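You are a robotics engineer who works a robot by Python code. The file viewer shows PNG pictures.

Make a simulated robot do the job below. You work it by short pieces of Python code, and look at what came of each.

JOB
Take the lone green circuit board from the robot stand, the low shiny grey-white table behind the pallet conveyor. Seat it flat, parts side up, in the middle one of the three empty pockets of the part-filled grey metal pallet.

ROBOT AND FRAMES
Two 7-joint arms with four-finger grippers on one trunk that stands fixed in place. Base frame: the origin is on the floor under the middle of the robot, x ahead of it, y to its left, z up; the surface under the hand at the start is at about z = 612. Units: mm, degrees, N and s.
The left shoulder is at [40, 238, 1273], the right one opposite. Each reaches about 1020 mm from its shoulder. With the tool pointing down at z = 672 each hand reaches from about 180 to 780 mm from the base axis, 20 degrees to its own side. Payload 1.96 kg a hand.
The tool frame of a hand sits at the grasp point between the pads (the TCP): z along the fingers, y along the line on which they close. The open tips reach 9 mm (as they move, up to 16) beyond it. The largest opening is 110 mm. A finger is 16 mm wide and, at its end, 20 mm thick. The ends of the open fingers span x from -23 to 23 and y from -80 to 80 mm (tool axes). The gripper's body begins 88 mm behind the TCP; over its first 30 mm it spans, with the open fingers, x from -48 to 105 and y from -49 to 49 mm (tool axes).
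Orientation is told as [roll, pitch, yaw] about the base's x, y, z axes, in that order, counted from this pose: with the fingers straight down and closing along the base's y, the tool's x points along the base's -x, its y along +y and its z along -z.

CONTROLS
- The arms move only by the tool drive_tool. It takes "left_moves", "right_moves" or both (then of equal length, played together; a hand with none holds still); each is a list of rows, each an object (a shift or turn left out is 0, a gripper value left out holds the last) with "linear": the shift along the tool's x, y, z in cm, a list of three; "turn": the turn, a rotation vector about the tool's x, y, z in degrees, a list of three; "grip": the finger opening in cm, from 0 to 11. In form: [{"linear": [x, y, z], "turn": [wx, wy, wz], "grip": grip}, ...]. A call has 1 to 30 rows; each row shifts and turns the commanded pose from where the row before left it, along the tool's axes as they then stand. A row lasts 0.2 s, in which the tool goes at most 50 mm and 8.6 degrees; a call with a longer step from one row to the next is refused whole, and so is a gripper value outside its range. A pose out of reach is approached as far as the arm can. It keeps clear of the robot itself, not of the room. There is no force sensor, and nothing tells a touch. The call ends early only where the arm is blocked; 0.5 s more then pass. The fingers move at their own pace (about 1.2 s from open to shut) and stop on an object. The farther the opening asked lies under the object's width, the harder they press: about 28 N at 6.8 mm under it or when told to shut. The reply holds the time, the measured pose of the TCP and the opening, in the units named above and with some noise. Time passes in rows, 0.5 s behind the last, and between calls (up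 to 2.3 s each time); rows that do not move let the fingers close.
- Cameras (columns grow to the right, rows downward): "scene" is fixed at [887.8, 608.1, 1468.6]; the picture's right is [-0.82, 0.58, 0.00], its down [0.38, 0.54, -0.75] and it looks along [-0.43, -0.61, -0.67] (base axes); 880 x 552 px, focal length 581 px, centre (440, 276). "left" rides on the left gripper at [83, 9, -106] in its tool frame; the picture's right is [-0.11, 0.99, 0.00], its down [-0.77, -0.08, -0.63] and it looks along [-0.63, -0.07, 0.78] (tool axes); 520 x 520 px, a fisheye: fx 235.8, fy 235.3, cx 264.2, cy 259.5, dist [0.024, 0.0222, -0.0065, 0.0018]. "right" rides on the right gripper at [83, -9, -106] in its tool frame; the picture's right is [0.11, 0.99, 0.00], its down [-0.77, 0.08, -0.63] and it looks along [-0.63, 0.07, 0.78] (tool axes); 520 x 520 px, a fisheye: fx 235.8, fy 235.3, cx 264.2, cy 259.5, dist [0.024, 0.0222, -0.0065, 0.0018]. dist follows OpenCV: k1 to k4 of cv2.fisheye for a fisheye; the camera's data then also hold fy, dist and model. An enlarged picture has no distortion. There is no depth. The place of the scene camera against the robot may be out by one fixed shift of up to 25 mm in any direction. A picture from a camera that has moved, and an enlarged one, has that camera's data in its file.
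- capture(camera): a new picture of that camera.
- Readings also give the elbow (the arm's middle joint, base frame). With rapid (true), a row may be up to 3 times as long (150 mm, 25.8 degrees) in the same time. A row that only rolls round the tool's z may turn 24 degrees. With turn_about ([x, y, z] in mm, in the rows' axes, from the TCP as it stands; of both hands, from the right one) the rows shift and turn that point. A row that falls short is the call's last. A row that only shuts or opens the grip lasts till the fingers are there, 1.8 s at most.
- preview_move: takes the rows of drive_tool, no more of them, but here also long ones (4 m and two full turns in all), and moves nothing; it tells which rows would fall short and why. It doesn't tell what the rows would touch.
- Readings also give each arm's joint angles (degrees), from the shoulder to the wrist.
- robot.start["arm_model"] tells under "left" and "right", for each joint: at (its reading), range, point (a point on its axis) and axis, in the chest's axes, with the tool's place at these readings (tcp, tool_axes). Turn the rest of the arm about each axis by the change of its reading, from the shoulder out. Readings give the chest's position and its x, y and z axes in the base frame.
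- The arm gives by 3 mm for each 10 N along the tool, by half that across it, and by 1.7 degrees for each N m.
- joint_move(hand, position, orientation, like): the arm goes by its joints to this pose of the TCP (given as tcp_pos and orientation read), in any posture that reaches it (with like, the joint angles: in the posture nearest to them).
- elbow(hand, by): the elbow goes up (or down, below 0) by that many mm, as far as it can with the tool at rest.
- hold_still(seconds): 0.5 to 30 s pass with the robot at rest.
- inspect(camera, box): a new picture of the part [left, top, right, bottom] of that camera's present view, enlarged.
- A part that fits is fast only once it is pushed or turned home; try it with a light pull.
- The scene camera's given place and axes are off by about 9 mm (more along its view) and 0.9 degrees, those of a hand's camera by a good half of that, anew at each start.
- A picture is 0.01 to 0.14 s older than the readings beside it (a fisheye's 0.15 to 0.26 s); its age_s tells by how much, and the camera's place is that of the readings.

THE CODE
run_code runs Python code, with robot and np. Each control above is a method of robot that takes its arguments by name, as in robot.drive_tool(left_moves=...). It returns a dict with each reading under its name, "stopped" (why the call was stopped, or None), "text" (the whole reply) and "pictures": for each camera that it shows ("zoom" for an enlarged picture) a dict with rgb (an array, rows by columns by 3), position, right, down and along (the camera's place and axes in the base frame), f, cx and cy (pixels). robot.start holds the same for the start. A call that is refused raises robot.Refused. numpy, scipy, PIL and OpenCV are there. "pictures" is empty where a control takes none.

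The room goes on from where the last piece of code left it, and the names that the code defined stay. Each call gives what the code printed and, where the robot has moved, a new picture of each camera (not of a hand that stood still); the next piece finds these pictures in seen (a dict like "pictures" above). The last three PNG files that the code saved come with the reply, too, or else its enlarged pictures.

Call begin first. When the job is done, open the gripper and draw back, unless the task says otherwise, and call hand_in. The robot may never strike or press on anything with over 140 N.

Request:
begin()

```text
The code runs in /workdir/runs/start0.
clock: 0.0
left_tcp_pos: [453.8, 270.7, 1079.3]
left_orientation: [0.1, 0.0, 12.5]
left_opening: 109.9
left_joint angles: [91.8, 55.8, -86.3, 127.6, -123.9, 114.5, -133.5]
left_elbow: [314.7, 587.0, 1283.4]
right_tcp_pos: [430.2, -123.1, 1145.1]
right_orientation: [0.0, 0.0, 12.2]
right_opening: 110.0
right_joint angles: [101.3, 35.4, -86.2, 127.3, -113.4, 113.0, -136.9]
right_elbow: [411.2, -470.0, 1349.8]
chest position: [-0.9, 0.4, 1272.9]
chest axes: [[1.0, 0.0, 0.0], [0.0, 1.0, 0.0], [0.0, 0.0, 1.0]]
at 0 s; pictures: scene, right, left
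```

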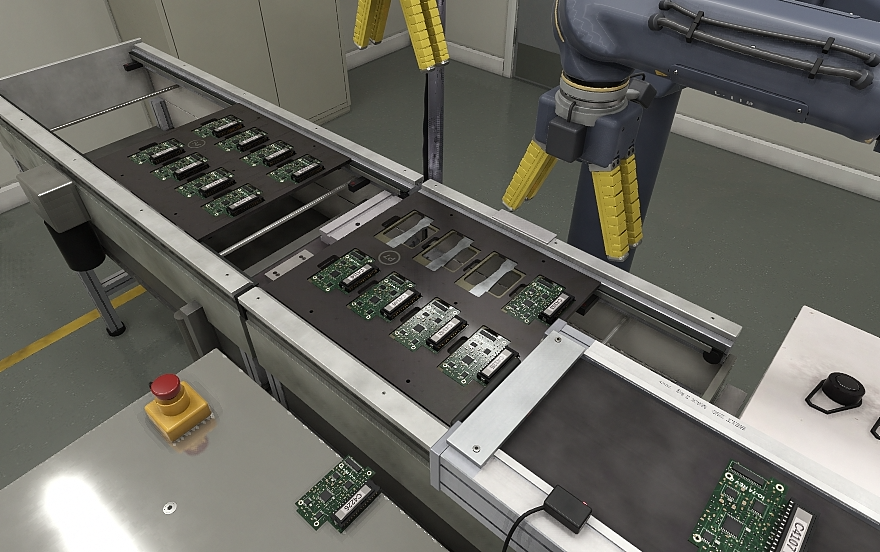

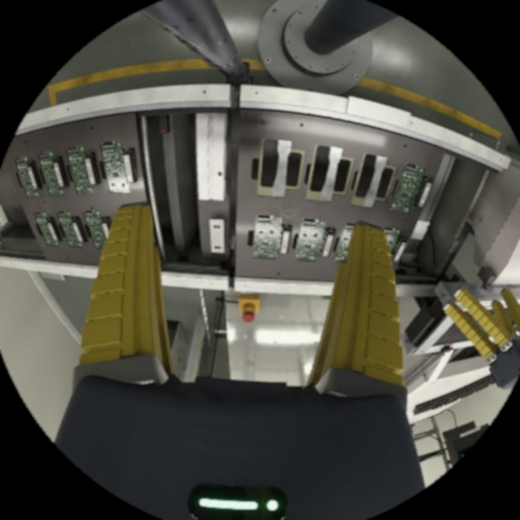

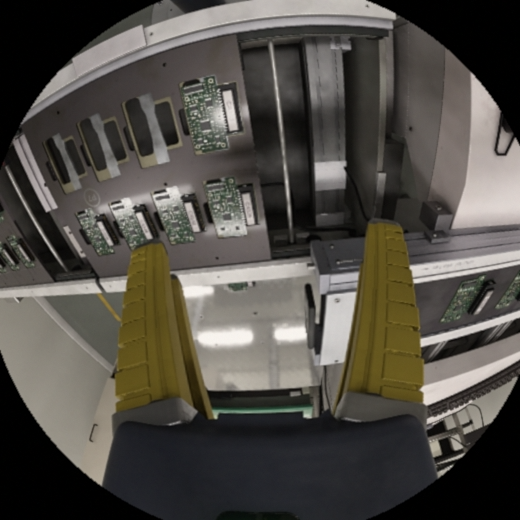

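```python
import numpy as np, cv2, os
from PIL import Image
s=robot.start
for k,v in s.items():
    if k not in('pictures','text'): print(k, v)
for c,p in s['pictures'].items():
    print(c,{k:v for k,v in p.items() if k!='rgb'})
a=robot.inspect(camera='scene',box=[270,430,410,550])
b=robot.inspect(camera='scene',box=[360,190,600,340])
c=robot.inspect(camera='scene',box=[290,230,540,400])
print(a['text'])
```

```text
stopped None
clock 0.0
left_tcp_pos [453.8, 270.7, 1079.3]
left_orientation [0.1, 0.0, 12.5]
left_opening 109.9
left_joint angles [91.8, 55.8, -86.3, 127.6, -123.9, 114.5, -133.5]
left_elbow [314.7, 587.0, 1283.4]
right_tcp_pos [430.2, -123.1, 1145.1]
right_orientation [0.0, 0.0, 12.2]
right_opening 110.0
right_joint angles [101.3, 35.4, -86.2, 127.3, -113.4, 113.0, -136.9]
right_elbow [411.2, -470.0, 1349.8]
chest position [-0.9, 0.4, 1272.9]
chest axes [[1.0, 0.0, 0.0], [0.0, 1.0, 0.0], [0.0, 0.0, 1.0]]
arm_model {'left': {'at': [91.8, 55.81, -86.28, 127.59, -123.87, 114.51, -133.48], 'range': [[-66.0, 170.0], [-23.0, 147.0], [-147.0, 147.0], [2.0, 144.0], [-164.0, 164.0], [-164.0, 164.0], [-172.0, 172.0]], 'point': [[40.0, 161.1, 0.0], [40.0, 238.3, 0.0], [114.6, 348.1, 2.3], [315.7, 585.8, 10.8], [381.1, 491.9, 19.8], [453.4, 270.3, 34.1], [453.4, 270.3, -20.9]], 'axis': [[0.0, -1.0, 0.0], [-0.0314, 0.0, 0.9995], [-0.5616, -0.8272, -0.0177], [0.085, -0.0364, -0.9957], [-0.3096, 0.9489, -0.0611], [0.485, 0.7176, 0.4999], [0.0002, 0.0003, 1.0]], 'slides': [False, False, False, False, False, False, False], 'tcp': [453.4, 270.2, -193.7], 'tool_axes': [[-0.9764, -0.2158, 0.0002], [-0.2158, 0.9764, -0.0003], [-0.0002, -0.0003, -1.0]]}, 'right': {'at': [101.34, 35.42, -86.24, 127.27, -113.43, 113.04, -136.92], 'range': [[-66.0, 170.0], [-23.0, 147.0], [-147.0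, 147.0], [2.0, 144.0], [-164.0, 164.0], [-164.0, 164.0], [-172.0, 172.0]], 'point': [[40.0, -161.1, 0.0], [40.0, -238.3, 0.0], [146.1, -315.3, 21.3], [411.9, -467.9, 76.8], [439.3, -357.2, 89.5], [429.3, -124.0, 99.9], [429.3, -124.0, 44.9]], 'axis': [[0.0, -1.0, 0.0], [0.1966, 0.0, -0.9805], [0.799, -0.5796, 0.1602], [-0.2335, -0.0534, 0.9709], [-0.0428, 0.9981, 0.0446], [-0.7129, 0.4928, -0.4989], [-0.0009, 0.0013, -1.0]], 'slides': [False, False, False, False, False, False, False], 'tcp': [429.1, -123.8, -127.9], 'tool_axes': [[-0.9771, -0.2126, 0.0006], [-0.2126, 0.9771, 0.0014], [-0.0009, 0.0013, -1.0]]}}
scene {'position': array([ 887.8,  608.1, 1468.6]), 'right': array([-0.8179,  0.5753,  0.    ]), 'down': array([ 0.3833,  0.5449, -0.7458]), 'along': array([-0.4291, -0.61  , -0.6662]), 'f': 580.9, 'cx': 440.0, 'cy': 276.0, 'age_s': 0.093}
right {'position': array([ 350.5, -148.9, 1250.8]), 'right': array([-0.3161,  0.9487,  0.0023]), 'down': array([0.7376, 0.2443, 0.6295]), 'along': array([ 0.5966,  0.2007, -0.777 ]), 'f': 235.8, 'cx': 264.2, 'cy': 259.5, 'fy': 235.3, 'dist': array([ 0.024 ,  0.0222, -0.0065,  0.0018]), 'model': 'fisheye', 'age_s': 0.215}
left {'position': array([ 369.8,  260.1, 1185.6]), 'right': array([-0.1107,  0.9939,  0.    ]), 'down': array([0.7715, 0.0859, 0.6304]), 'along': array([ 0.6265,  0.0698, -0.7763]), 'f': 235.8, 'cx': 264.2, 'cy': 259.5, 'fy': 235.3, 'dist': array([ 0.024 ,  0.0222, -0.0065,  0.0018]), 'model': 'fisheye', 'age_s': 0.206}
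4.60 times; it has an f, cx and cy of its own
at 0 s; pictures: 002_zoom.png, 003_zoom.png, 004_zoom.png
```

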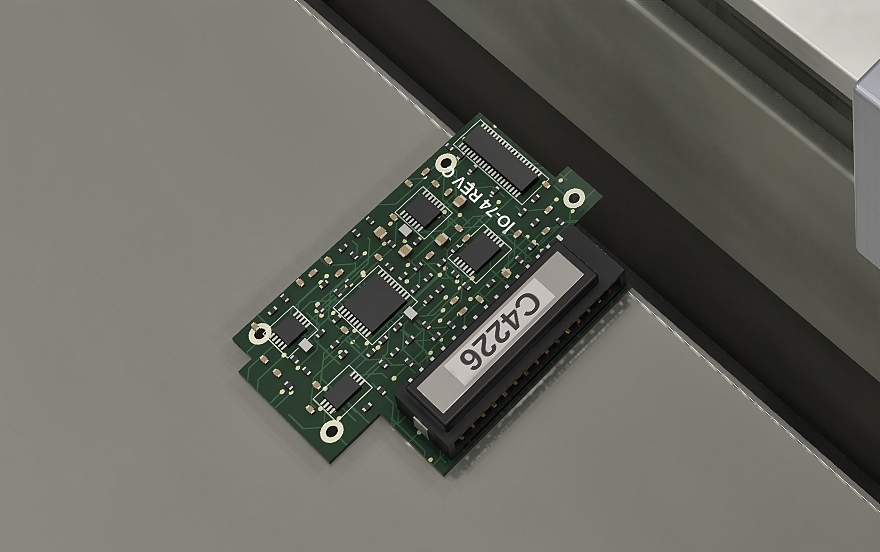

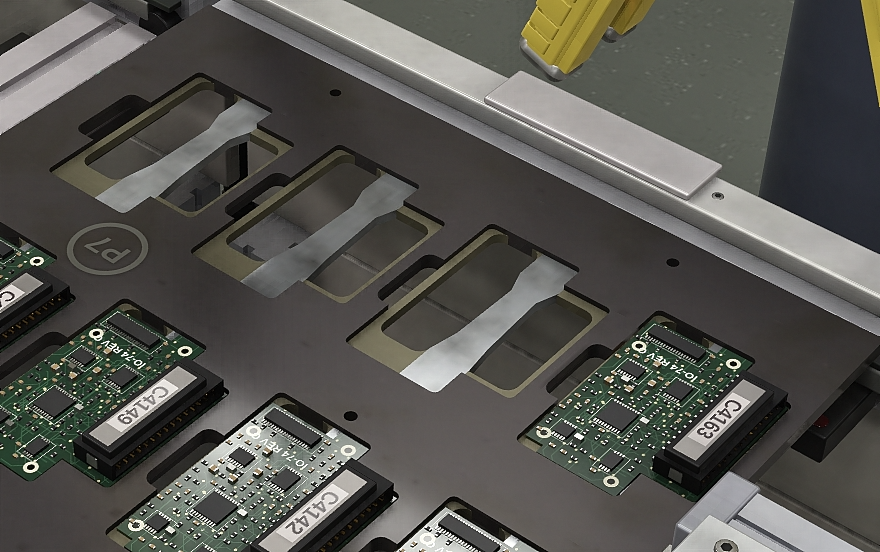

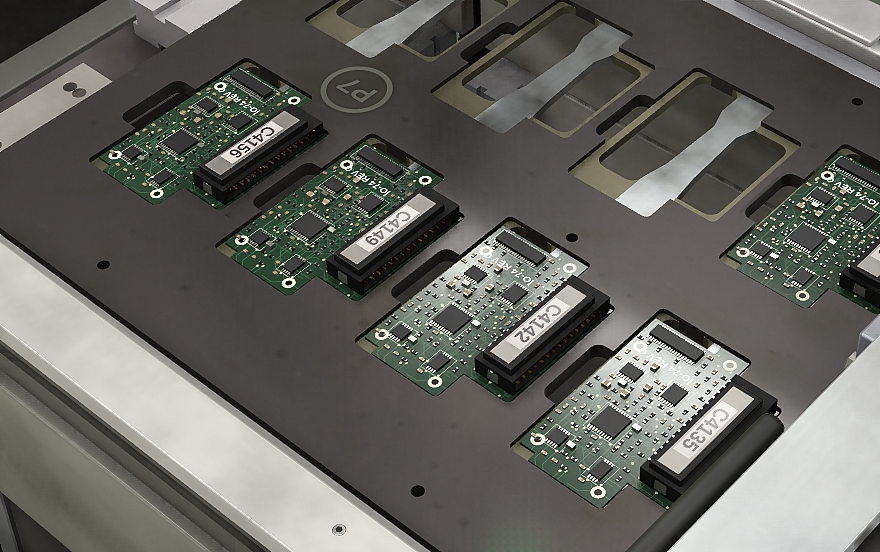

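```python
from scipy.spatial.transform import Rotation as Rot
from scipy.optimize import least_squares
np.set_printoptions(precision=2,suppress=True,linewidth=160)
R0=np.diag([-1.,1,-1])
def Rof(o): return Rot.from_euler('xyz',o,degrees=True).as_matrix()@R0
def oOf(R): return Rot.from_matrix(R@R0).as_euler('xyz',degrees=True)
def ray(p,u,v):
    x=(u-p['cx'])/p['f']; y=(v-p['cy'])/p.get('fy',p['f'])
    if p.get('model')=='fisheye':
        td=np.hypot(x,y); t=td; k=p['dist']
        for i in range(20):
            t=td/(1+k[0]*t**2+k[1]*t**4+k[2]*t**6+k[3]*t**8)
        d=np.array([x/td*np.sin(t),y/td*np.sin(t),np.cos(t)])
    else: d=np.array([x,y,1.])
    d=d[0]*np.array(p['right'])+d[1]*np.array(p['down'])+d[2]*np.array(p['along'])
    return np.array(p['position']),d/np.linalg.norm(d)
def proj(p,X):
    X=np.atleast_2d(X)-p['position']
    c=X@np.array([p['right'],p['down'],p['along']]).T
    if p.get('model')=='fisheye':
        r=np.hypot(c[:,0],c[:,1]); t=np.arctan2(r,c[:,2]); k=p['dist']
        td=t*(1+k[0]*t**2+k[1]*t**4+k[2]*t**6+k[3]*t**8)
        x=c[:,0]/r*td;y=c[:,1]/r*td
    else: x=c[:,0]/c[:,2];y=c[:,1]/c[:,2]
    return np.c_[x*p['f']+p['cx'],y*p.get('fy',p['f'])+p['cy']]
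def tri(rays):
    A=np.zeros((3,3));b=np.zeros(3)
    for o,d in rays:
        M=np.eye(3)-np.outer(d,d);A+=M;b+=M@o
    X=np.linalg.solve(A,b)
    return X,[np.linalg.norm((np.eye(3)-np.outer(d,d))@(X-o)) for o,d in rays]
def onz(p,u,v,z):
    o,d=ray(p,u,v); return o+d*(z-o[2])/d[2]
def meta(p): return {k:v for k,v in p.items() if k!='rgb'}
zs_board=a['pictures']['zoom']; zs_pock=b['pictures']['zoom']; zs_row=c['pictures']['zoom']
print(meta(zs_board))
l1=robot.inspect(camera='left',box=[195,250,285,330])
l2=robot.inspect(camera='left',box=[40,60,260,260])
r1=robot.inspect(camera='right',box=[240,120,440,280])
for q in (l1,l2,r1): print(q['text'],meta(q['pictures']['zoom']),q['pictures']['zoom']['rgb'].shape)
print(l1.keys())
```

```text
{'position': array([ 887.8,  608.1, 1468.6]), 'right': array([-0.82,  0.58,  0.  ]), 'down': array([ 0.38,  0.54, -0.75]), 'along': array([-0.43, -0.61, -0.67]), 'f': 2672.3, 'cx': 900.0, 'cy': -708.4, 'age_s': 0.093}
5.50 times; it has an f, cx and cy of its own {'position': array([ 369.8,  260.1, 1185.6]), 'right': array([-0.11,  0.99,  0.  ]), 'down': array([0.77, 0.09, 0.63]), 'along': array([ 0.63,  0.07, -0.78]), 'f': 1296.6, 'cx': 401.9, 'cy': 81.3, 'age_s': 0.206} (520, 520, 3)
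1.03 times; it has an f, cx and cy of its own {'position': array([ 369.8,  260.1, 1185.6]), 'right': array([-0.11,  0.99,  0.  ]), 'down': array([0.77, 0.09, 0.63]), 'along': array([ 0.63,  0.07, -0.78]), 'f': 242.1, 'cx': 519.1, 'cy': 519.1, 'age_s': 0.206} (520, 520, 3)
1.92 times; it has an f, cx and cy of its own {'position': array([ 350.5, -148.9, 1250.8]), 'right': array([-0.32,  0.95,  0.  ]), 'down': array([0.74, 0.24, 0.63]), 'along': array([ 0.6 ,  0.2 , -0.78]), 'f': 453.2, 'cx': 52.2, 'cy': 421.9, 'age_s': 0.215} (520, 520, 3)
dict_keys(['stopped', 'text', '5.50 times; it has an f, cx and cy of its own', 'pictures'])
at 0 s; pictures: 005_zoom.png, 006_zoom.png, 007_zoom.png
```

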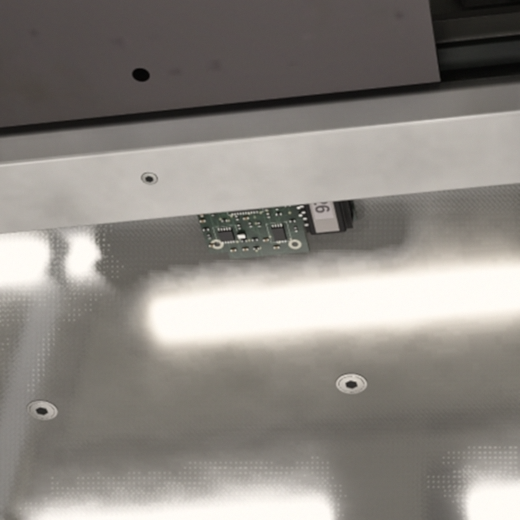

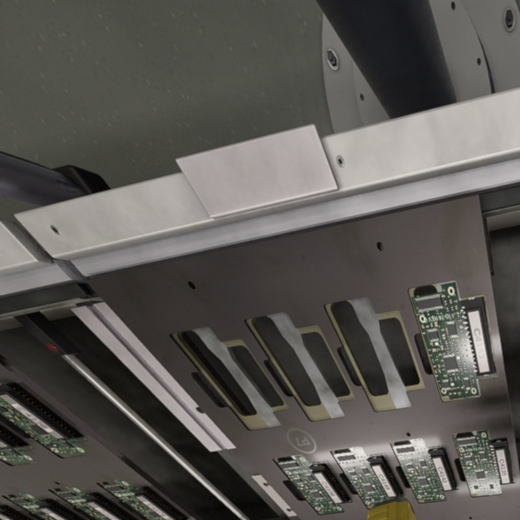

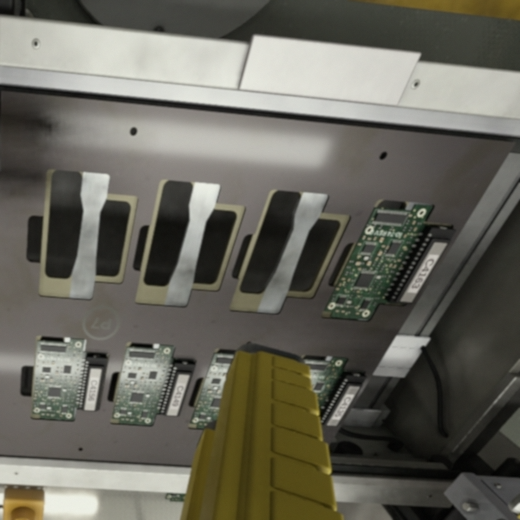

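```python
np.set_printoptions(precision=3,suppress=True,linewidth=160)
L1=l1['pictures']['zoom'];L2=l2['pictures']['zoom'];R1=r1['pictures']['zoom']
print('holeA',tri([ray(zs_board,260,333),ray(L1,217,244)]))
print('holeB',tri([ray(zs_board,332,431),ray(L1,294,244)]))
print('pal hole1',tri([ray(zs_pock,335,92),ray(L2,192,285),ray(R1,133,131)]))
print('pal hole2',tri([ray(zs_pock,672,262),ray(L2,380,246),ray(R1,383,155)]))
print('P7',tri([ray(zs_pock,107,249),ray(L2,301,440),ray(R1,101,322)]))
print('rail screw',tri([ray(zs_pock,717,195),ray(L2,340,161),ray(R1,416,84)]))
print('far hole',tri([ray(zs_row,418,491),ray(L1,141,74)]))
print('far rail screw',tri([ray(zs_row,339,529),ray(L1,149,178)]))
```

```text
holeA (array([824.147, 218.11 , 761.158]), [np.float64(5.4667122595998325), np.float64(5.46671225960002)])
holeB (array([819.997, 254.287, 761.112]), [np.float64(5.358794970232588), np.float64(5.358794970232695)])
pal hole1 (array([376.084, -77.006, 847.879]), [np.float64(5.616178368753339), np.float64(4.871609882929289), np.float64(2.9041389881869875)])
pal hole2 (array([328.271, 116.077, 847.416]), [np.float64(7.030458551315819), np.float64(7.449647271189879), np.float64(2.18160694080443)])
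P7 (array([531.289, -39.085, 847.455]), [np.float64(5.450156420355415), np.float64(4.912539742239405), np.float64(4.20557958138959)])
rail screw (array([286.153,  99.345, 855.966]), [np.float64(6.919523691446619), np.float64(7.163450583674539), np.float64(1.53314978835081)])
far hole (array([646.05 , 199.695, 856.186]), [np.float64(5.749815138716024), np.float64(5.749815138715951)])
far rail screw (array([684.795, 203.189, 864.561]), [np.float64(5.6812884890283275), np.float64(5.681288489028412)])
at 0 s; pictures: none, as the robot has not moved
```

```python
ST={h:(np.array(robot.start[h+'_tcp_pos']),Rof(robot.start[h+'_orientation'])) for h in('left','right')}
LAST=dict(robot.start)
def upd(r):
    global LAST
    LAST.update({k:v for k,v in r.items() if k.startswith(('left_','right_','clock'))})
    for h in('left','right'):
        if h+'_tcp_pos' in r: ST[h]=(np.array(r[h+'_tcp_pos']),Rof(r[h+'_orientation']))
def mkrows(p0,Ra,p1,Rb,step=30,astep=7,n=None,rv=None):
    if rv is None: rv=Rot.from_matrix(Ra.T@Rb).as_rotvec()
    if n is None: n=max(1,int(np.ceil(max(np.linalg.norm(p1-p0)/step,np.degrees(np.linalg.norm(rv))/astep))))
    rows=[];R=Ra.copy();dR=Rot.from_rotvec(rv/n).as_matrix()
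    for i in range(n):
        rows.append({'linear':[float(x) for x in R.T@(p1-p0)/n/10],'turn':[float(x) for x in np.degrees(rv/n)]})
        R=R@dR
    return rows
def show(r,h):
    print(h,r.get(h+'_tcp_pos'),r.get(h+'_orientation'),'open',r.get(h+'_opening'),'q',r.get(h+'_joint angles'),'elb',r.get(h+'_elbow'),'stopped',r['stopped'],'t',r.get('clock'))
def go(h,pos=None,o=None,step=30,astep=7,R=None,quiet=False):
    p0,Ra=ST[h]
    p1=p0 if pos is None else np.array(pos,float)
    Rb=R if R is not None else (Ra if o is None else Rof(o))
    rows=mkrows(p0,Ra,p1,Rb,step,astep)
    for i in range(0,len(rows),30):
        r=robot.drive_tool(**{h+'_moves':rows[i:i+30]}); upd(r)
        if r['stopped']: break
    if not quiet or r['stopped']: show(r,h)
    return r
def prev(h,way):
    p0,Ra=ST[h];rows=[]
    for pos,o in way:
        rows+=mkrows(p0,Ra,np.array(pos,float),Rof(o),n=1);p0=np.array(pos,float);Ra=Rof(o)
    r=robot.preview_move(**{h+'_moves':rows}); print(r['text']); return r
prev('left',[([454,271,1079],[0,0,100]),([454,271,1079],[0,0,190]),([700,260,1000],[0,0,190]),([780,275,900],[0,0,190]),([780,275,775],[0,0,190])]);
prev('left',[([700,260,1000],[0,0,10]),([780,275,900],[0,0,10]),([780,275,775],[0,0,10])]);
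prev('left',[([454,271,1079],[0,0,100]),([454,271,1079],[0,0,190]),([440,40,1000],[0,0,194]),([440,40,865],[0,0,194])]);
```

```text
every row is in reach
left hand would fall short: row 3 (row 3: joint 7 at its end (1 is at the shoulder); short by 97.0 mm and 0.0 degrees; another posture of the arm reaches the last pose)
every row is in reach
at 0 s; pictures: scene
```

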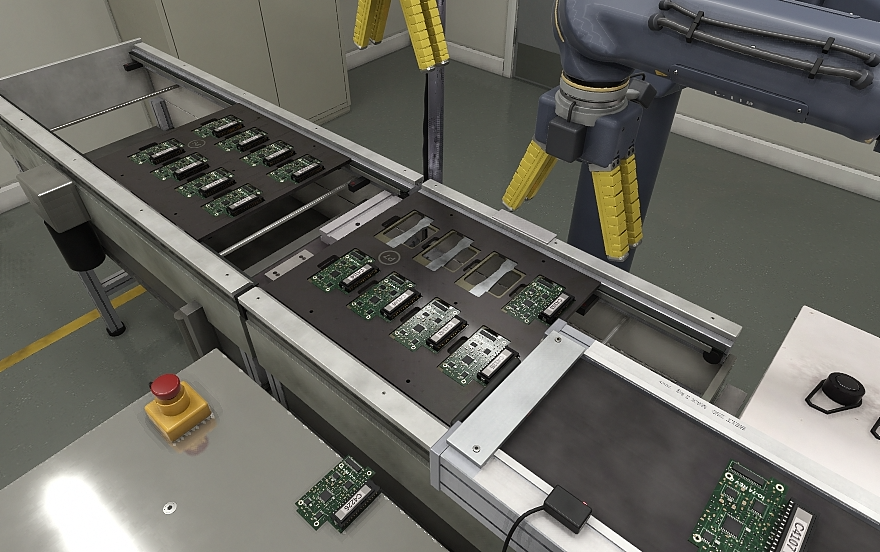

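```python
p1=robot.inspect(camera='scene',box=[320,0,560,210])['pictures']['zoom']
p2=robot.inspect(camera='right',box=[140,0,290,130])['pictures']['zoom']
p3=robot.inspect(camera='scene',box=[380,300,660,552])['pictures']['zoom']
```

```text
at 0 s; pictures: 012_zoom.png, 013_zoom.png, 014_zoom.png
```

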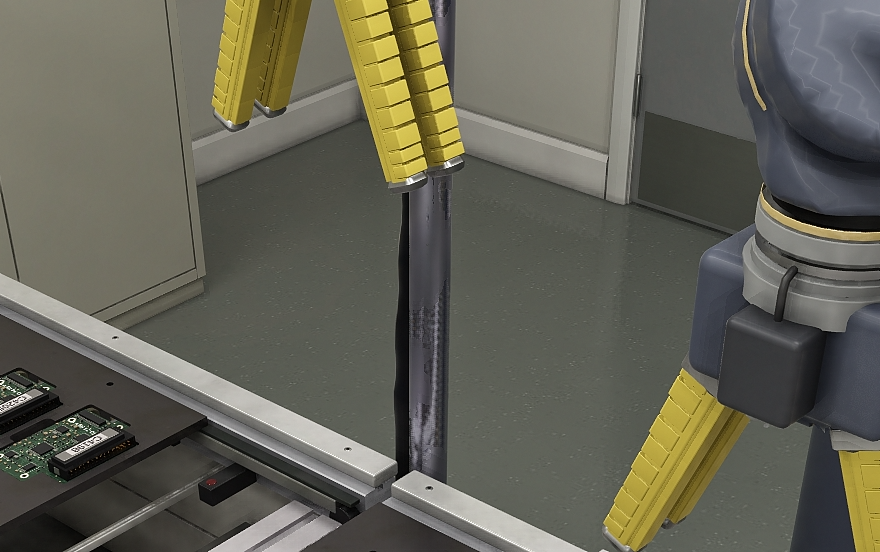

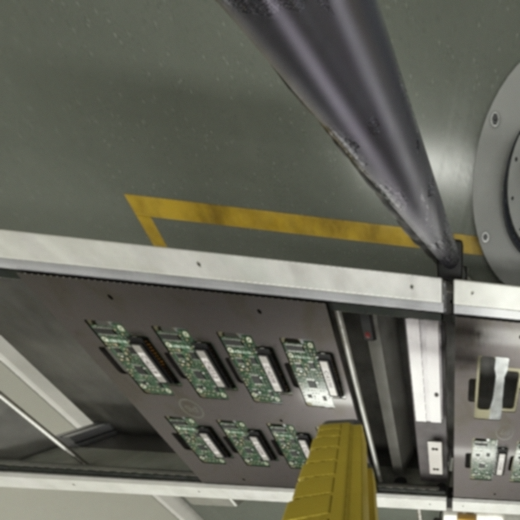

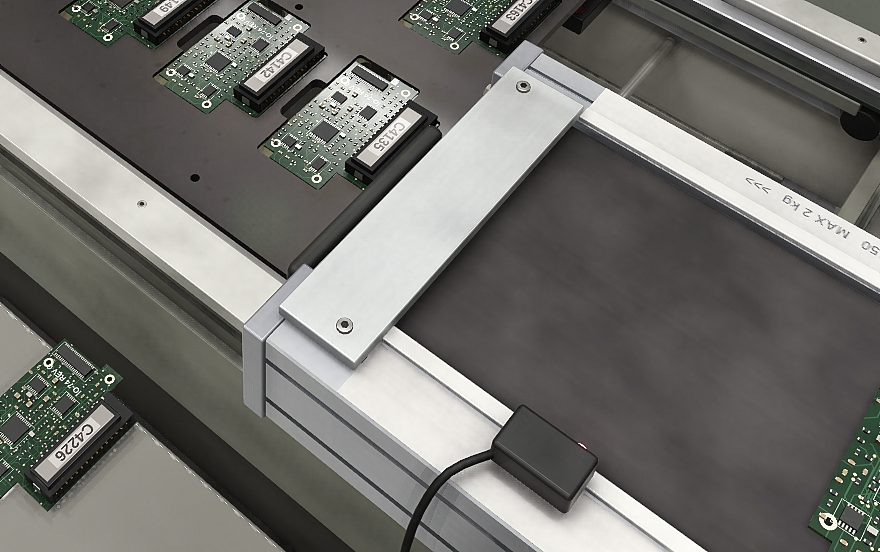

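```python
l3=robot.inspect(camera='left',box=[290,220,450,380])['pictures']['zoom']
Ls=robot.start['pictures']['left'];Ss=robot.start['pictures']['scene'];Rs=robot.start['pictures']['right']
print('screw',tri([ray(p3,343,325),ray(Ls,337,299)]))
# pole: intersect vertical planes
def hdir(p,u,v):
    o,d=ray(p,u,v); d=d.copy(); d[2]=0; o=o.copy(); o[2]=0; return o,d/np.linalg.norm(d)
print('pole',tri([hdir(p1,429,300),hdir(p2,300,10)]))
```

```text
screw (array([656.034, 387.523, 941.622]), [np.float64(28.290303354448458), np.float64(28.290303354448458)])
pole (array([ 153.358, -453.32 ,    0.   ]), [np.float64(1.4511892619170145e-13), np.float64(1.1151630952584489e-13)])
at 0 s; pictures: 015_zoom.png
```

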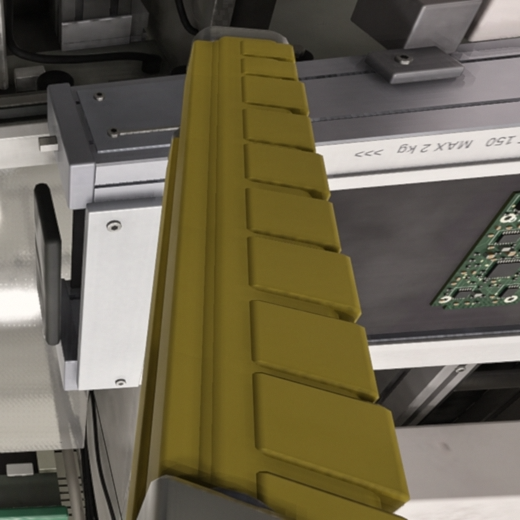

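```python
print('screw near',tri([ray(p3,523,86),ray(l3,114,225)]))
print('screw far',tri([ray(p3,343,325),ray(l3,121,382)]))
print('endcap near',tri([ray(p3,522,41),ray(l3,50,85)]))
print('pole foot', onz(p2,450,262,0), 'pole scene z850',onz(p1,429,480,800))
print('pole rays', ray(p1,429,300), ray(p2,300,10),ray(p2,450,262))
```

```text
screw near (array([ 554.186,  355.076, 1022.363]), [np.float64(6.821186594954674), np.float64(6.821186594954693)])
screw far (array([ 701.259,  407.155, 1022.744]), [np.float64(6.935790178420061), np.float64(6.935790178420093)])
endcap near (array([505.645, 315.226, 988.285]), [np.float64(10.46611009808899), np.float64(10.466110098088913)])
pole foot [ 279.077 -299.042    0.   ] pole scene z850 [ 294.424 -250.757  800.   ]
pole rays (array([ 887.8,  608.1, 1468.6]), array([-0.511, -0.738, -0.442])) (array([ 350.5, -148.9, 1250.8]), array([-0.283, -0.437, -0.853])) (array([ 350.5, -148.9, 1250.8]), array([-0.057, -0.119, -0.991]))
at 0 s; pictures: none, as the robot has not moved
```

```python
print('bar1',tri([ray(p3,436,130),ray(l3,42,187)]))
print('bar2',tri([ray(p3,292,268),ray(l3,55,345)]))
go('right',[510,-240,1150],[0,0,12])
go('left',[470,120,1079],[0,0,14])
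go('left',[490,45,980],[0,0,14]);
```

```text
bar1 (array([577.749, 330.277, 979.751]), [np.float64(9.994419423535073), np.float64(9.994419423535012)])
bar2 (array([ 695.008,  365.244, 1004.299]), [np.float64(7.452754861406168), np.float64(7.452754861406215)])
right [510.1, -242.7, 1150.2] [0.3, 0.1, 12.3] open 110.0 q [105.4, 48.3, -94.0, 115.7, -114.1, 112.6, -161.8] elb [348.3, -547.3, 1356.3] stopped None t 1.5
left [469.7, 118.6, 1080.5] [-0.2, 0.2, 14.1] open 109.9 q [90.0, 34.2, -84.2, 121.9, -125.7, 116.4, -117.0] elb [424.8, 460.3, 1276.5] stopped None t 3.2
left [491.7, 44.7, 982.0] [0.2, -0.2, 14.0] open 109.9 q [81.6, 23.8, -89.5, 113.3, -134.0, 110.3, -112.3] elb [452.4, 386.2, 1213.9] stopped None t 4.6
at 5 s; pictures: scene, right, left
```

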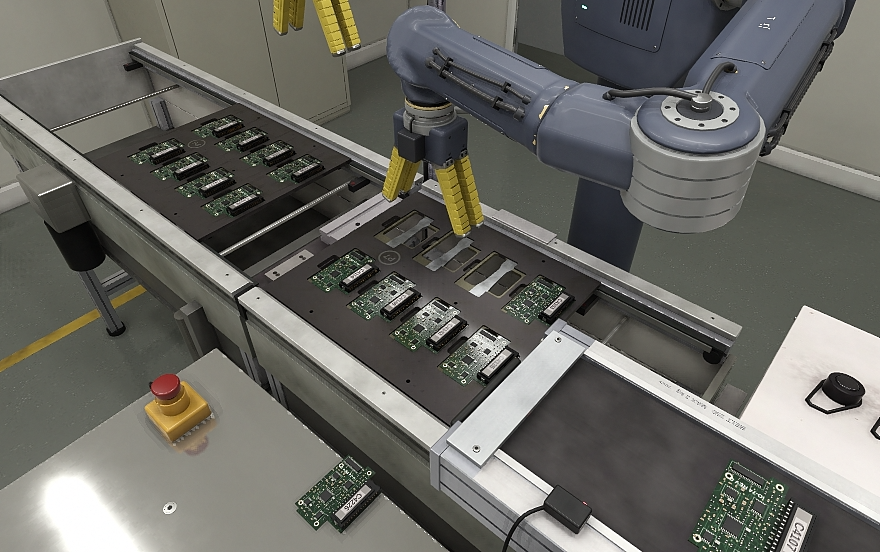

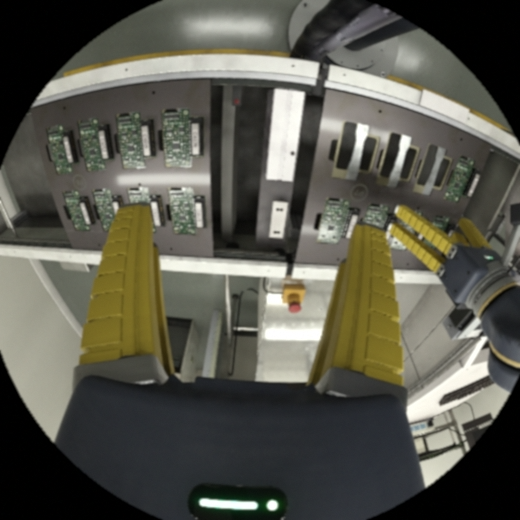

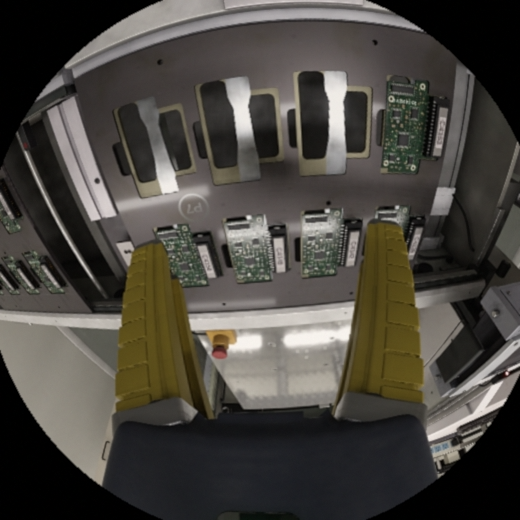

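```python
VIEWS=[]
def rd(h='left'):
    r=robot.hold_still(seconds=0.5); upd(r); return r
def zoomat(cam,X,half,base=None,save=None):
    p=base if base is not None else robot.capture(camera=cam)['pictures'][cam]
    u,v=proj(p,X)[0]
    W,H=p['rgb'].shape[1],p['rgb'].shape[0]
    box=[int(max(0,u-half)),int(max(0,v-half)),int(min(W,u+half)),int(min(H,v+half))]
    z=robot.inspect(camera=cam,box=box)['pictures']['zoom']
    if save: Image.fromarray(z['rgb']).resize((z['rgb'].shape[1]*2,z['rgb'].shape[0]*2),Image.LANCZOS).save(save)
    return z
r=rd(); show(r,'left')
za=robot.inspect(camera='left',box=[185,70,300,190])['pictures']['zoom']
zb=robot.inspect(camera='left',box=[365,68,465,180])['pictures']['zoom']
zc=robot.inspect(camera='left',box=[210,200,300,290])['pictures']['zoom']
for n,z in zip('abc',(za,zb,zc)):
    print(meta(z)); Image.fromarray(z['rgb']).resize((z['rgb'].shape[1]*2,z['rgb'].shape[0]*2),Image.LANCZOS).save(n+'.png')
```

```text
left [491.8, 44.4, 981.8] [0.1, -0.3, 14.0] open 109.9 q [81.5, 23.9, -89.5, 113.4, -134.1, 110.2, -112.2] elb [452.5, 387.0, 1211.9] stopped None t 5.1
{'position': array([ 406.4,   33.2, 1087.6]), 'right': array([-0.136,  0.991,  0.001]), 'down': array([0.768, 0.105, 0.632]), 'along': array([ 0.626,  0.087, -0.775]), 'f': 697.2, 'cx': 345.7, 'cy': 732.0, 'age_s': 0.2}
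{'position': array([ 406.4,   33.2, 1087.6]), 'right': array([-0.136,  0.991,  0.001]), 'down': array([0.768, 0.105, 0.632]), 'along': array([ 0.626,  0.087, -0.775]), 'f': 500.4, 'cx': -227.4, 'cy': 706.0, 'age_s': 0.2}
{'position': array([ 406.4,   33.2, 1087.6]), 'right': array([-0.136,  0.991,  0.001]), 'down': array([0.768, 0.105, 0.632]), 'along': array([ 0.626,  0.087, -0.775]), 'f': 1317.3, 'cx': 314.2, 'cy': 345.3, 'age_s': 0.2}
at 5 s; pictures: scene, a.png, b.png, c.png
```

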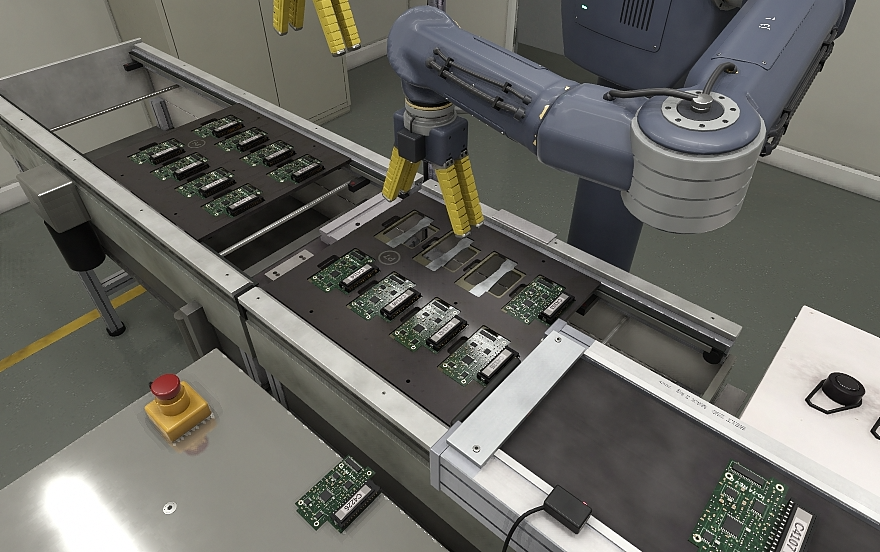

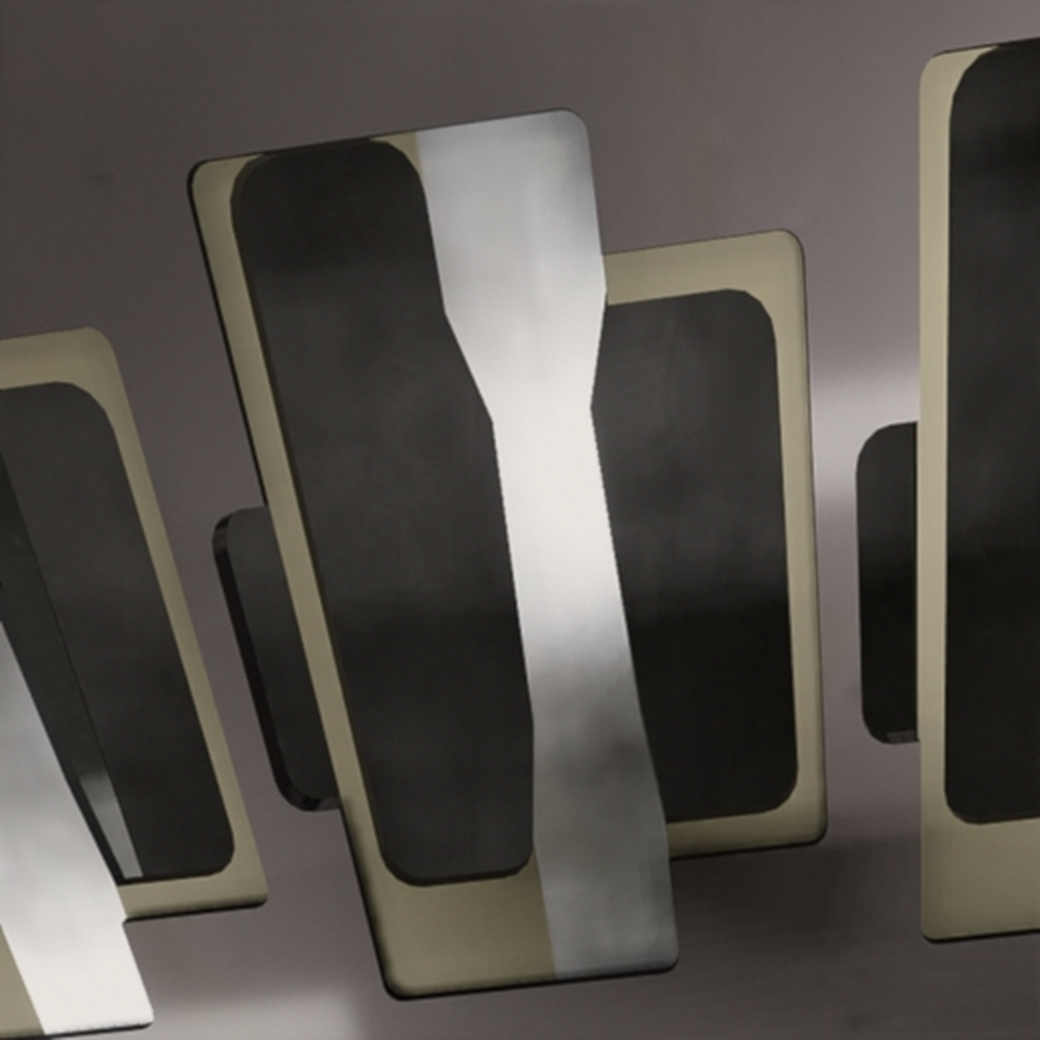

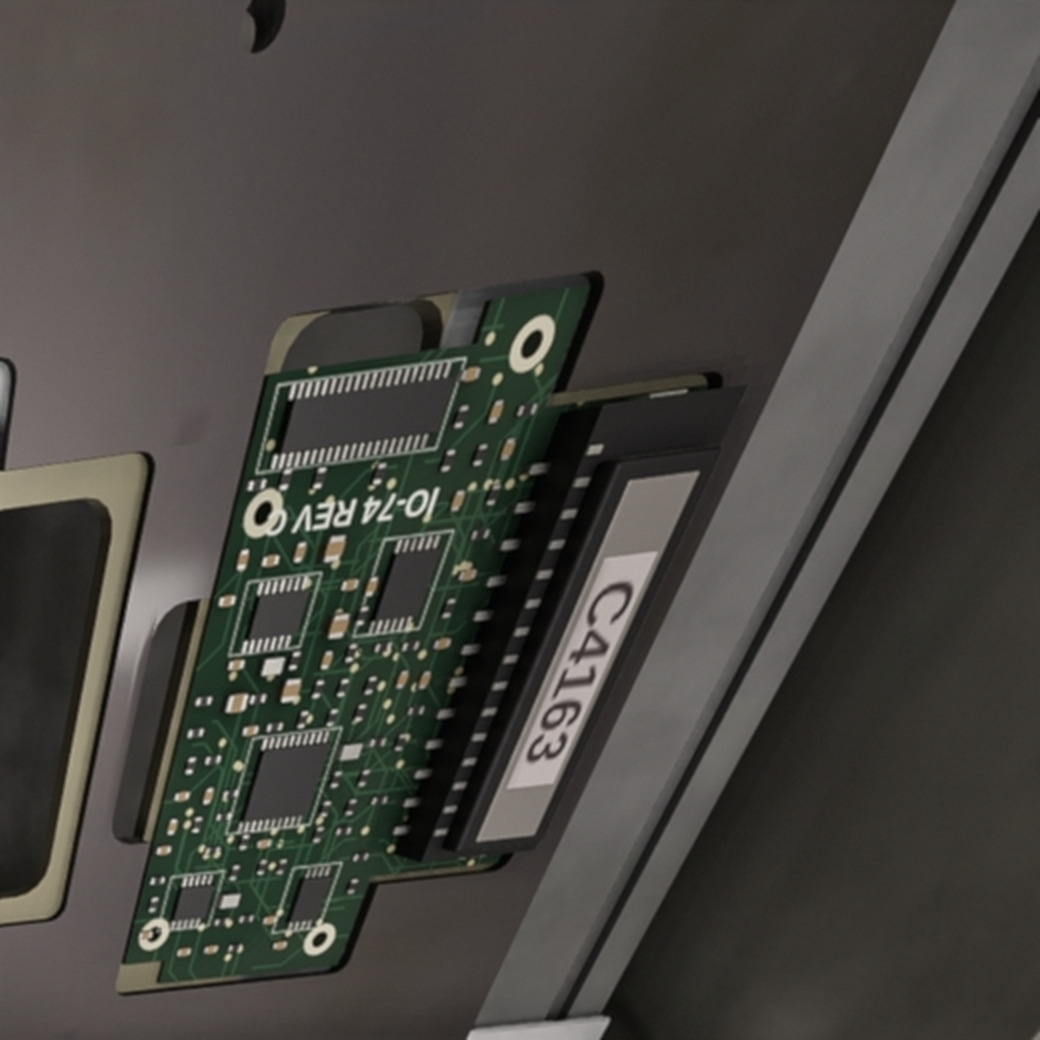

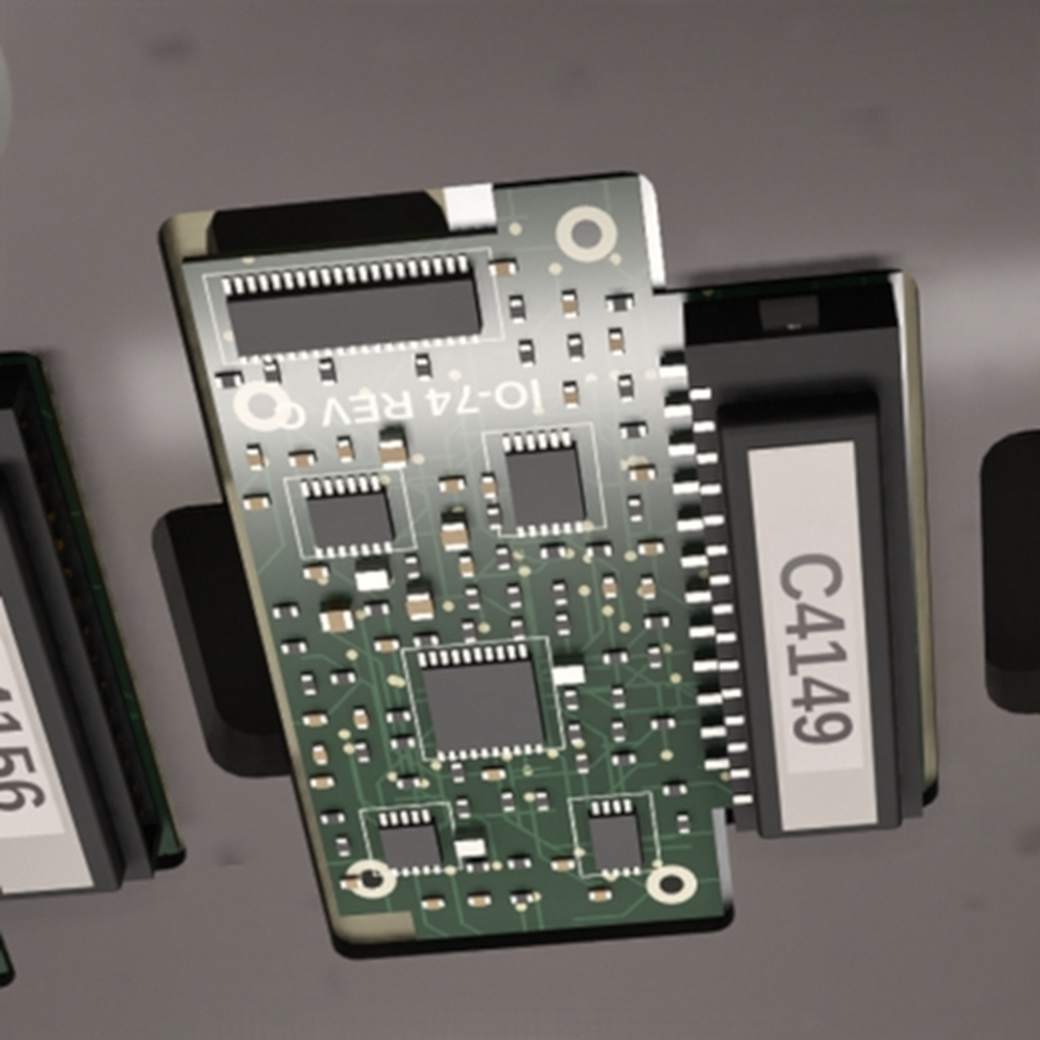

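```python
def Rz(a): return Rot.from_euler('z',a,degrees=True).as_matrix()
def ortho(p,C,yaw,w,h,res,Rm=None):
    # picture right = +v (frame y), picture down = +u (frame x)
    Rm=Rz(yaw) if Rm is None else Rm
    nx,ny=int(round(w/res)),int(round(h/res))
    vv,uu=np.meshgrid((np.arange(nx)-(nx-1)/2)*res,(np.arange(ny)-(ny-1)/2)*res)
    X=np.array(C)+uu.reshape(-1,1)*Rm[:,0]+vv.reshape(-1,1)*Rm[:,1]
    px=proj(p,X).astype(np.float32)
    im=cv2.remap(p['rgb'],px[:,0].reshape(ny,nx),px[:,1].reshape(ny,nx),cv2.INTER_CUBIC)
    f=lambda c,r: np.array(C)+(r-(ny-1)/2)*res*Rm[:,0]+(c-(nx-1)/2)*res*Rm[:,1]
    return im,f
base=robot.capture(camera='left')['pictures']['left']
im,f=ortho(base,[490,40,846],14,400,340,0.4)
Image.fromarray(im).save('o.png')
for n,z,pts in (('C4163',zb,[(532,343),(264,513),(153,934),(319,939)]),('C4149',zc,[(586,234),(260,405),(371,879),(671,884)])):
    P=np.array([onz(z,u/2-.25,v/2-.25,846) for u,v in pts]); print(n,P,(P-P.mean(0))@Rz(14))
P=np.array([onz(za,u/2-.25,v/2-.25,848) for u,v in [(183,163),(583,105),(603,255),(802,226),(829,842),(672,859),(680,970),(388,1001)]]);print(P,(P-P.mean(0))@Rz(14))
```

```text
C4163 [[351.421 191.764 846.   ]
 [377.104 159.86  846.   ]
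 [445.795 176.36  846.   ]
 [441.689 213.915 846.   ]] [[-49.498  18.823   0.   ]
 [-32.296 -18.347   0.   ]
 [ 38.346 -18.955   0.   ]
 [ 43.448  18.478   0.   ]]
C4149 [[541.421  47.575 846.   ]
 [567.058  15.136 846.   ]
 [635.883  32.379 846.   ]
 [631.639  69.825 846.   ]] [[-49.482  18.878   0.   ]
 [-32.454 -18.8     0.   ]
 [ 38.497 -18.719   0.   ]
 [ 43.439  18.641   0.   ]]
[[399.092 -32.179 848.   ]
 [386.986  17.228 848.   ]
 [400.599  21.026 848.   ]
 [394.299  46.103 848.   ]
 [467.423  64.369 848.   ]
 [473.507  39.425 848.   ]
 [491.358  43.105 848.   ]
 [503.644  -6.623 848.   ]] [[-52.922 -44.762   0.   ]
 [-52.716   6.106   0.   ]
 [-38.589   6.498   0.   ]
 [-38.635  32.354   0.   ]
 [ 36.736  32.387   0.   ]
 [ 36.604   6.712   0.   ]
 [ 54.816   5.964   0.   ]
 [ 54.706 -45.259   0.   ]]
at 5 s; pictures: o.png
```

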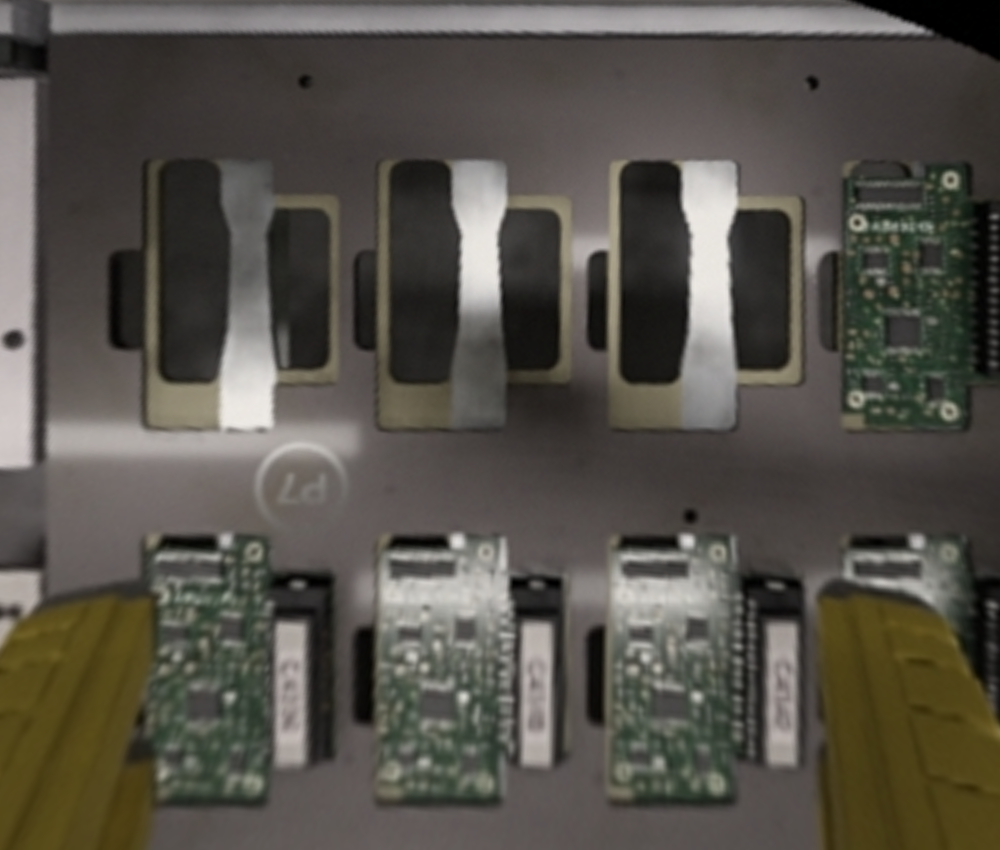

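```python
RINGS=np.array([[-49.5,18.85,0],[-32.4,-18.6,0],[38.4,-18.8,0],[43.45,18.55,0]])
U,V=Rz(14)[:,0],Rz(14)[:,1]
c63=np.array([404.0,185.5,846.]); c49=np.array([594.0,41.2,846.])
BC={'63':c63,'49':c49,'56':c49-93*V,'42':c49+93*V,'35':c49+186*V}
LM={}
for n,c_ in BC.items():
    for i in range(4): LM[n+'_%d'%i]=c_+Rz(14)@RINGS[i]
PKC=c63-186*V
MOUNT={}
def camR(p): return np.array([p['right'],p['down'],p['along']]).T
def avgpose(h,n=5):
    P=[];Q=[];O=[]
    for i in range(n):
        r=robot.hold_still(seconds=0.5); upd(r); P.append(r[h+'_tcp_pos']);Q.append(Rof(r[h+'_orientation']));O.append(r[h+'_opening'])
    ST[h]=(np.mean(P,0),Rot.from_matrix(np.array(Q)).mean().as_matrix())
    return ST[h][0].copy(),ST[h][1].copy(),np.std(P,0),np.mean(O)
# nominal mounts from the start
for h in('left','right'):
    p=robot.start['pictures'][h]; R=Rof(robot.start[h+'_orientation'])
    MOUNT[h]=(R.T@(p['position']-robot.start[h+'_tcp_pos']),R.T@camR(p)); print(MOUNT[h])
def orthon(M):
    u,s,vt=np.linalg.svd(M);return u@vt
MOUNT={h:(t,orthon(R)) for h,(t,R) in MOUNT.items()}
def withpose(p,tp,tR,m):
    q=dict(p); Rc=tR@m[1]; q['position']=tp+tR@m[0]; q['right'],q['down'],q['along']=Rc[:,0],Rc[:,1],Rc[:,2]; return q
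def boxfor(base,pts,minhalf=40):
    px=proj(base,pts); lo=px.min(0);hi=px.max(0); c=(lo+hi)/2; hf=max(minhalf,(hi-lo).max()/2+4)
    H,W=base['rgb'].shape[:2]
    return [int(max(0,c[0]-hf)),int(max(0,c[1]-hf)),int(min(W,c[0]+hf)),int(min(H,c[1]+hf))],c
def rect(c,yaw=14,du=58,v0=-28,v1=55): return np.array([c+Rz(yaw)@np.array([a,b,0]) for a in(-du,du) for b in(v0,v1)])
def survey(h,targets,n=5,maxr=215):
    tp,tR,sd,op=avgpose(h,n)
    base=robot.capture(camera=h)['pictures'][h]
    v={'h':h,'tp':tp,'tR':tR,'base':base,'z':{}}
    for k,pts in targets.items():
        box,c=boxfor(base,pts)
        if np.hypot(c[0]-264,c[1]-260)>maxr or c[1]>380: continue
        try: v['z'][k]=robot.inspect(camera=h,box=box)['pictures']['zoom']
        except robot.Refused as e: print(k,e)
    VIEWS.append(v); print(len(VIEWS)-1,tp,oOf(tR),sd,list(v['z']))
    return v
TG={n:rect(c_,v1=28) for n,c_ in BC.items()}; TG['pk']=rect(PKC)
survey('left',TG)
go('left',[500,90,940],[0,0,14]); survey('left',TG)
go('left',[520,90,960],[0,0,60]); survey('left',TG)
go('left',[510,100,960],[0,0,104]); survey('left',TG);
```

```text
(array([  84.303,    8.018, -106.286]), array([[-0.107, -0.772, -0.627],
       [ 0.994, -0.082, -0.069],
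       [ 0.002, -0.631,  0.776]]))
(array([  83.352,   -8.375, -105.7  ]), array([[ 0.108, -0.773, -0.626],
       [ 0.994,  0.083,  0.07 ],
       [-0.002, -0.629,  0.777]]))
0 [491.7   44.48 981.82] [ 0.1 -0.3 14. ] [0.   0.04 0.04] ['63', '49', '56', '42', '35', 'pk']
left [497.6, 90.5, 937.0] [0.0, 0.1, 13.9] open 109.9 q [78.2, 29.7, -91.9, 113.4, -135.6, 105.2, -115.1] elb [431.1, 430.7, 1190.9] stopped None t 8.6
1 [497.6   90.34 937.28] [-0.   0.1 14. ] [0.    0.049 0.04 ] ['63', '49', '56', '42', '35', 'pk']
left [521.7, 89.8, 959.2] [0.1, 0.1, 59.7] open 109.9 q [74.2, 28.7, -82.4, 110.0, -141.4, 115.8, -79.0] elb [430.6, 419.9, 1165.9] stopped None t 12.9
2 [521.7   89.7  959.02] [-0.04  0.1  59.7 ] [0.   0.   0.04] ['63', '49', '56', '42', '35', 'pk']
left [509.2, 102.0, 960.3] [0.1, -0.2, 104.2] open 109.9 q [70.8, 30.1, -78.2, 113.0, -146.5, 121.8, -37.6] elb [417.9, 433.9, 1147.2] stopped None t 17.2
3 [509.28 102.   960.42] [  0.2  -0.3 104. ] [0.04 0.   0.04] ['63', '49', '42', '35', 'pk']
at 20 s; pictures: scene, left, 073_zoom.png, 074_zoom.png, 075_zoom.png
```

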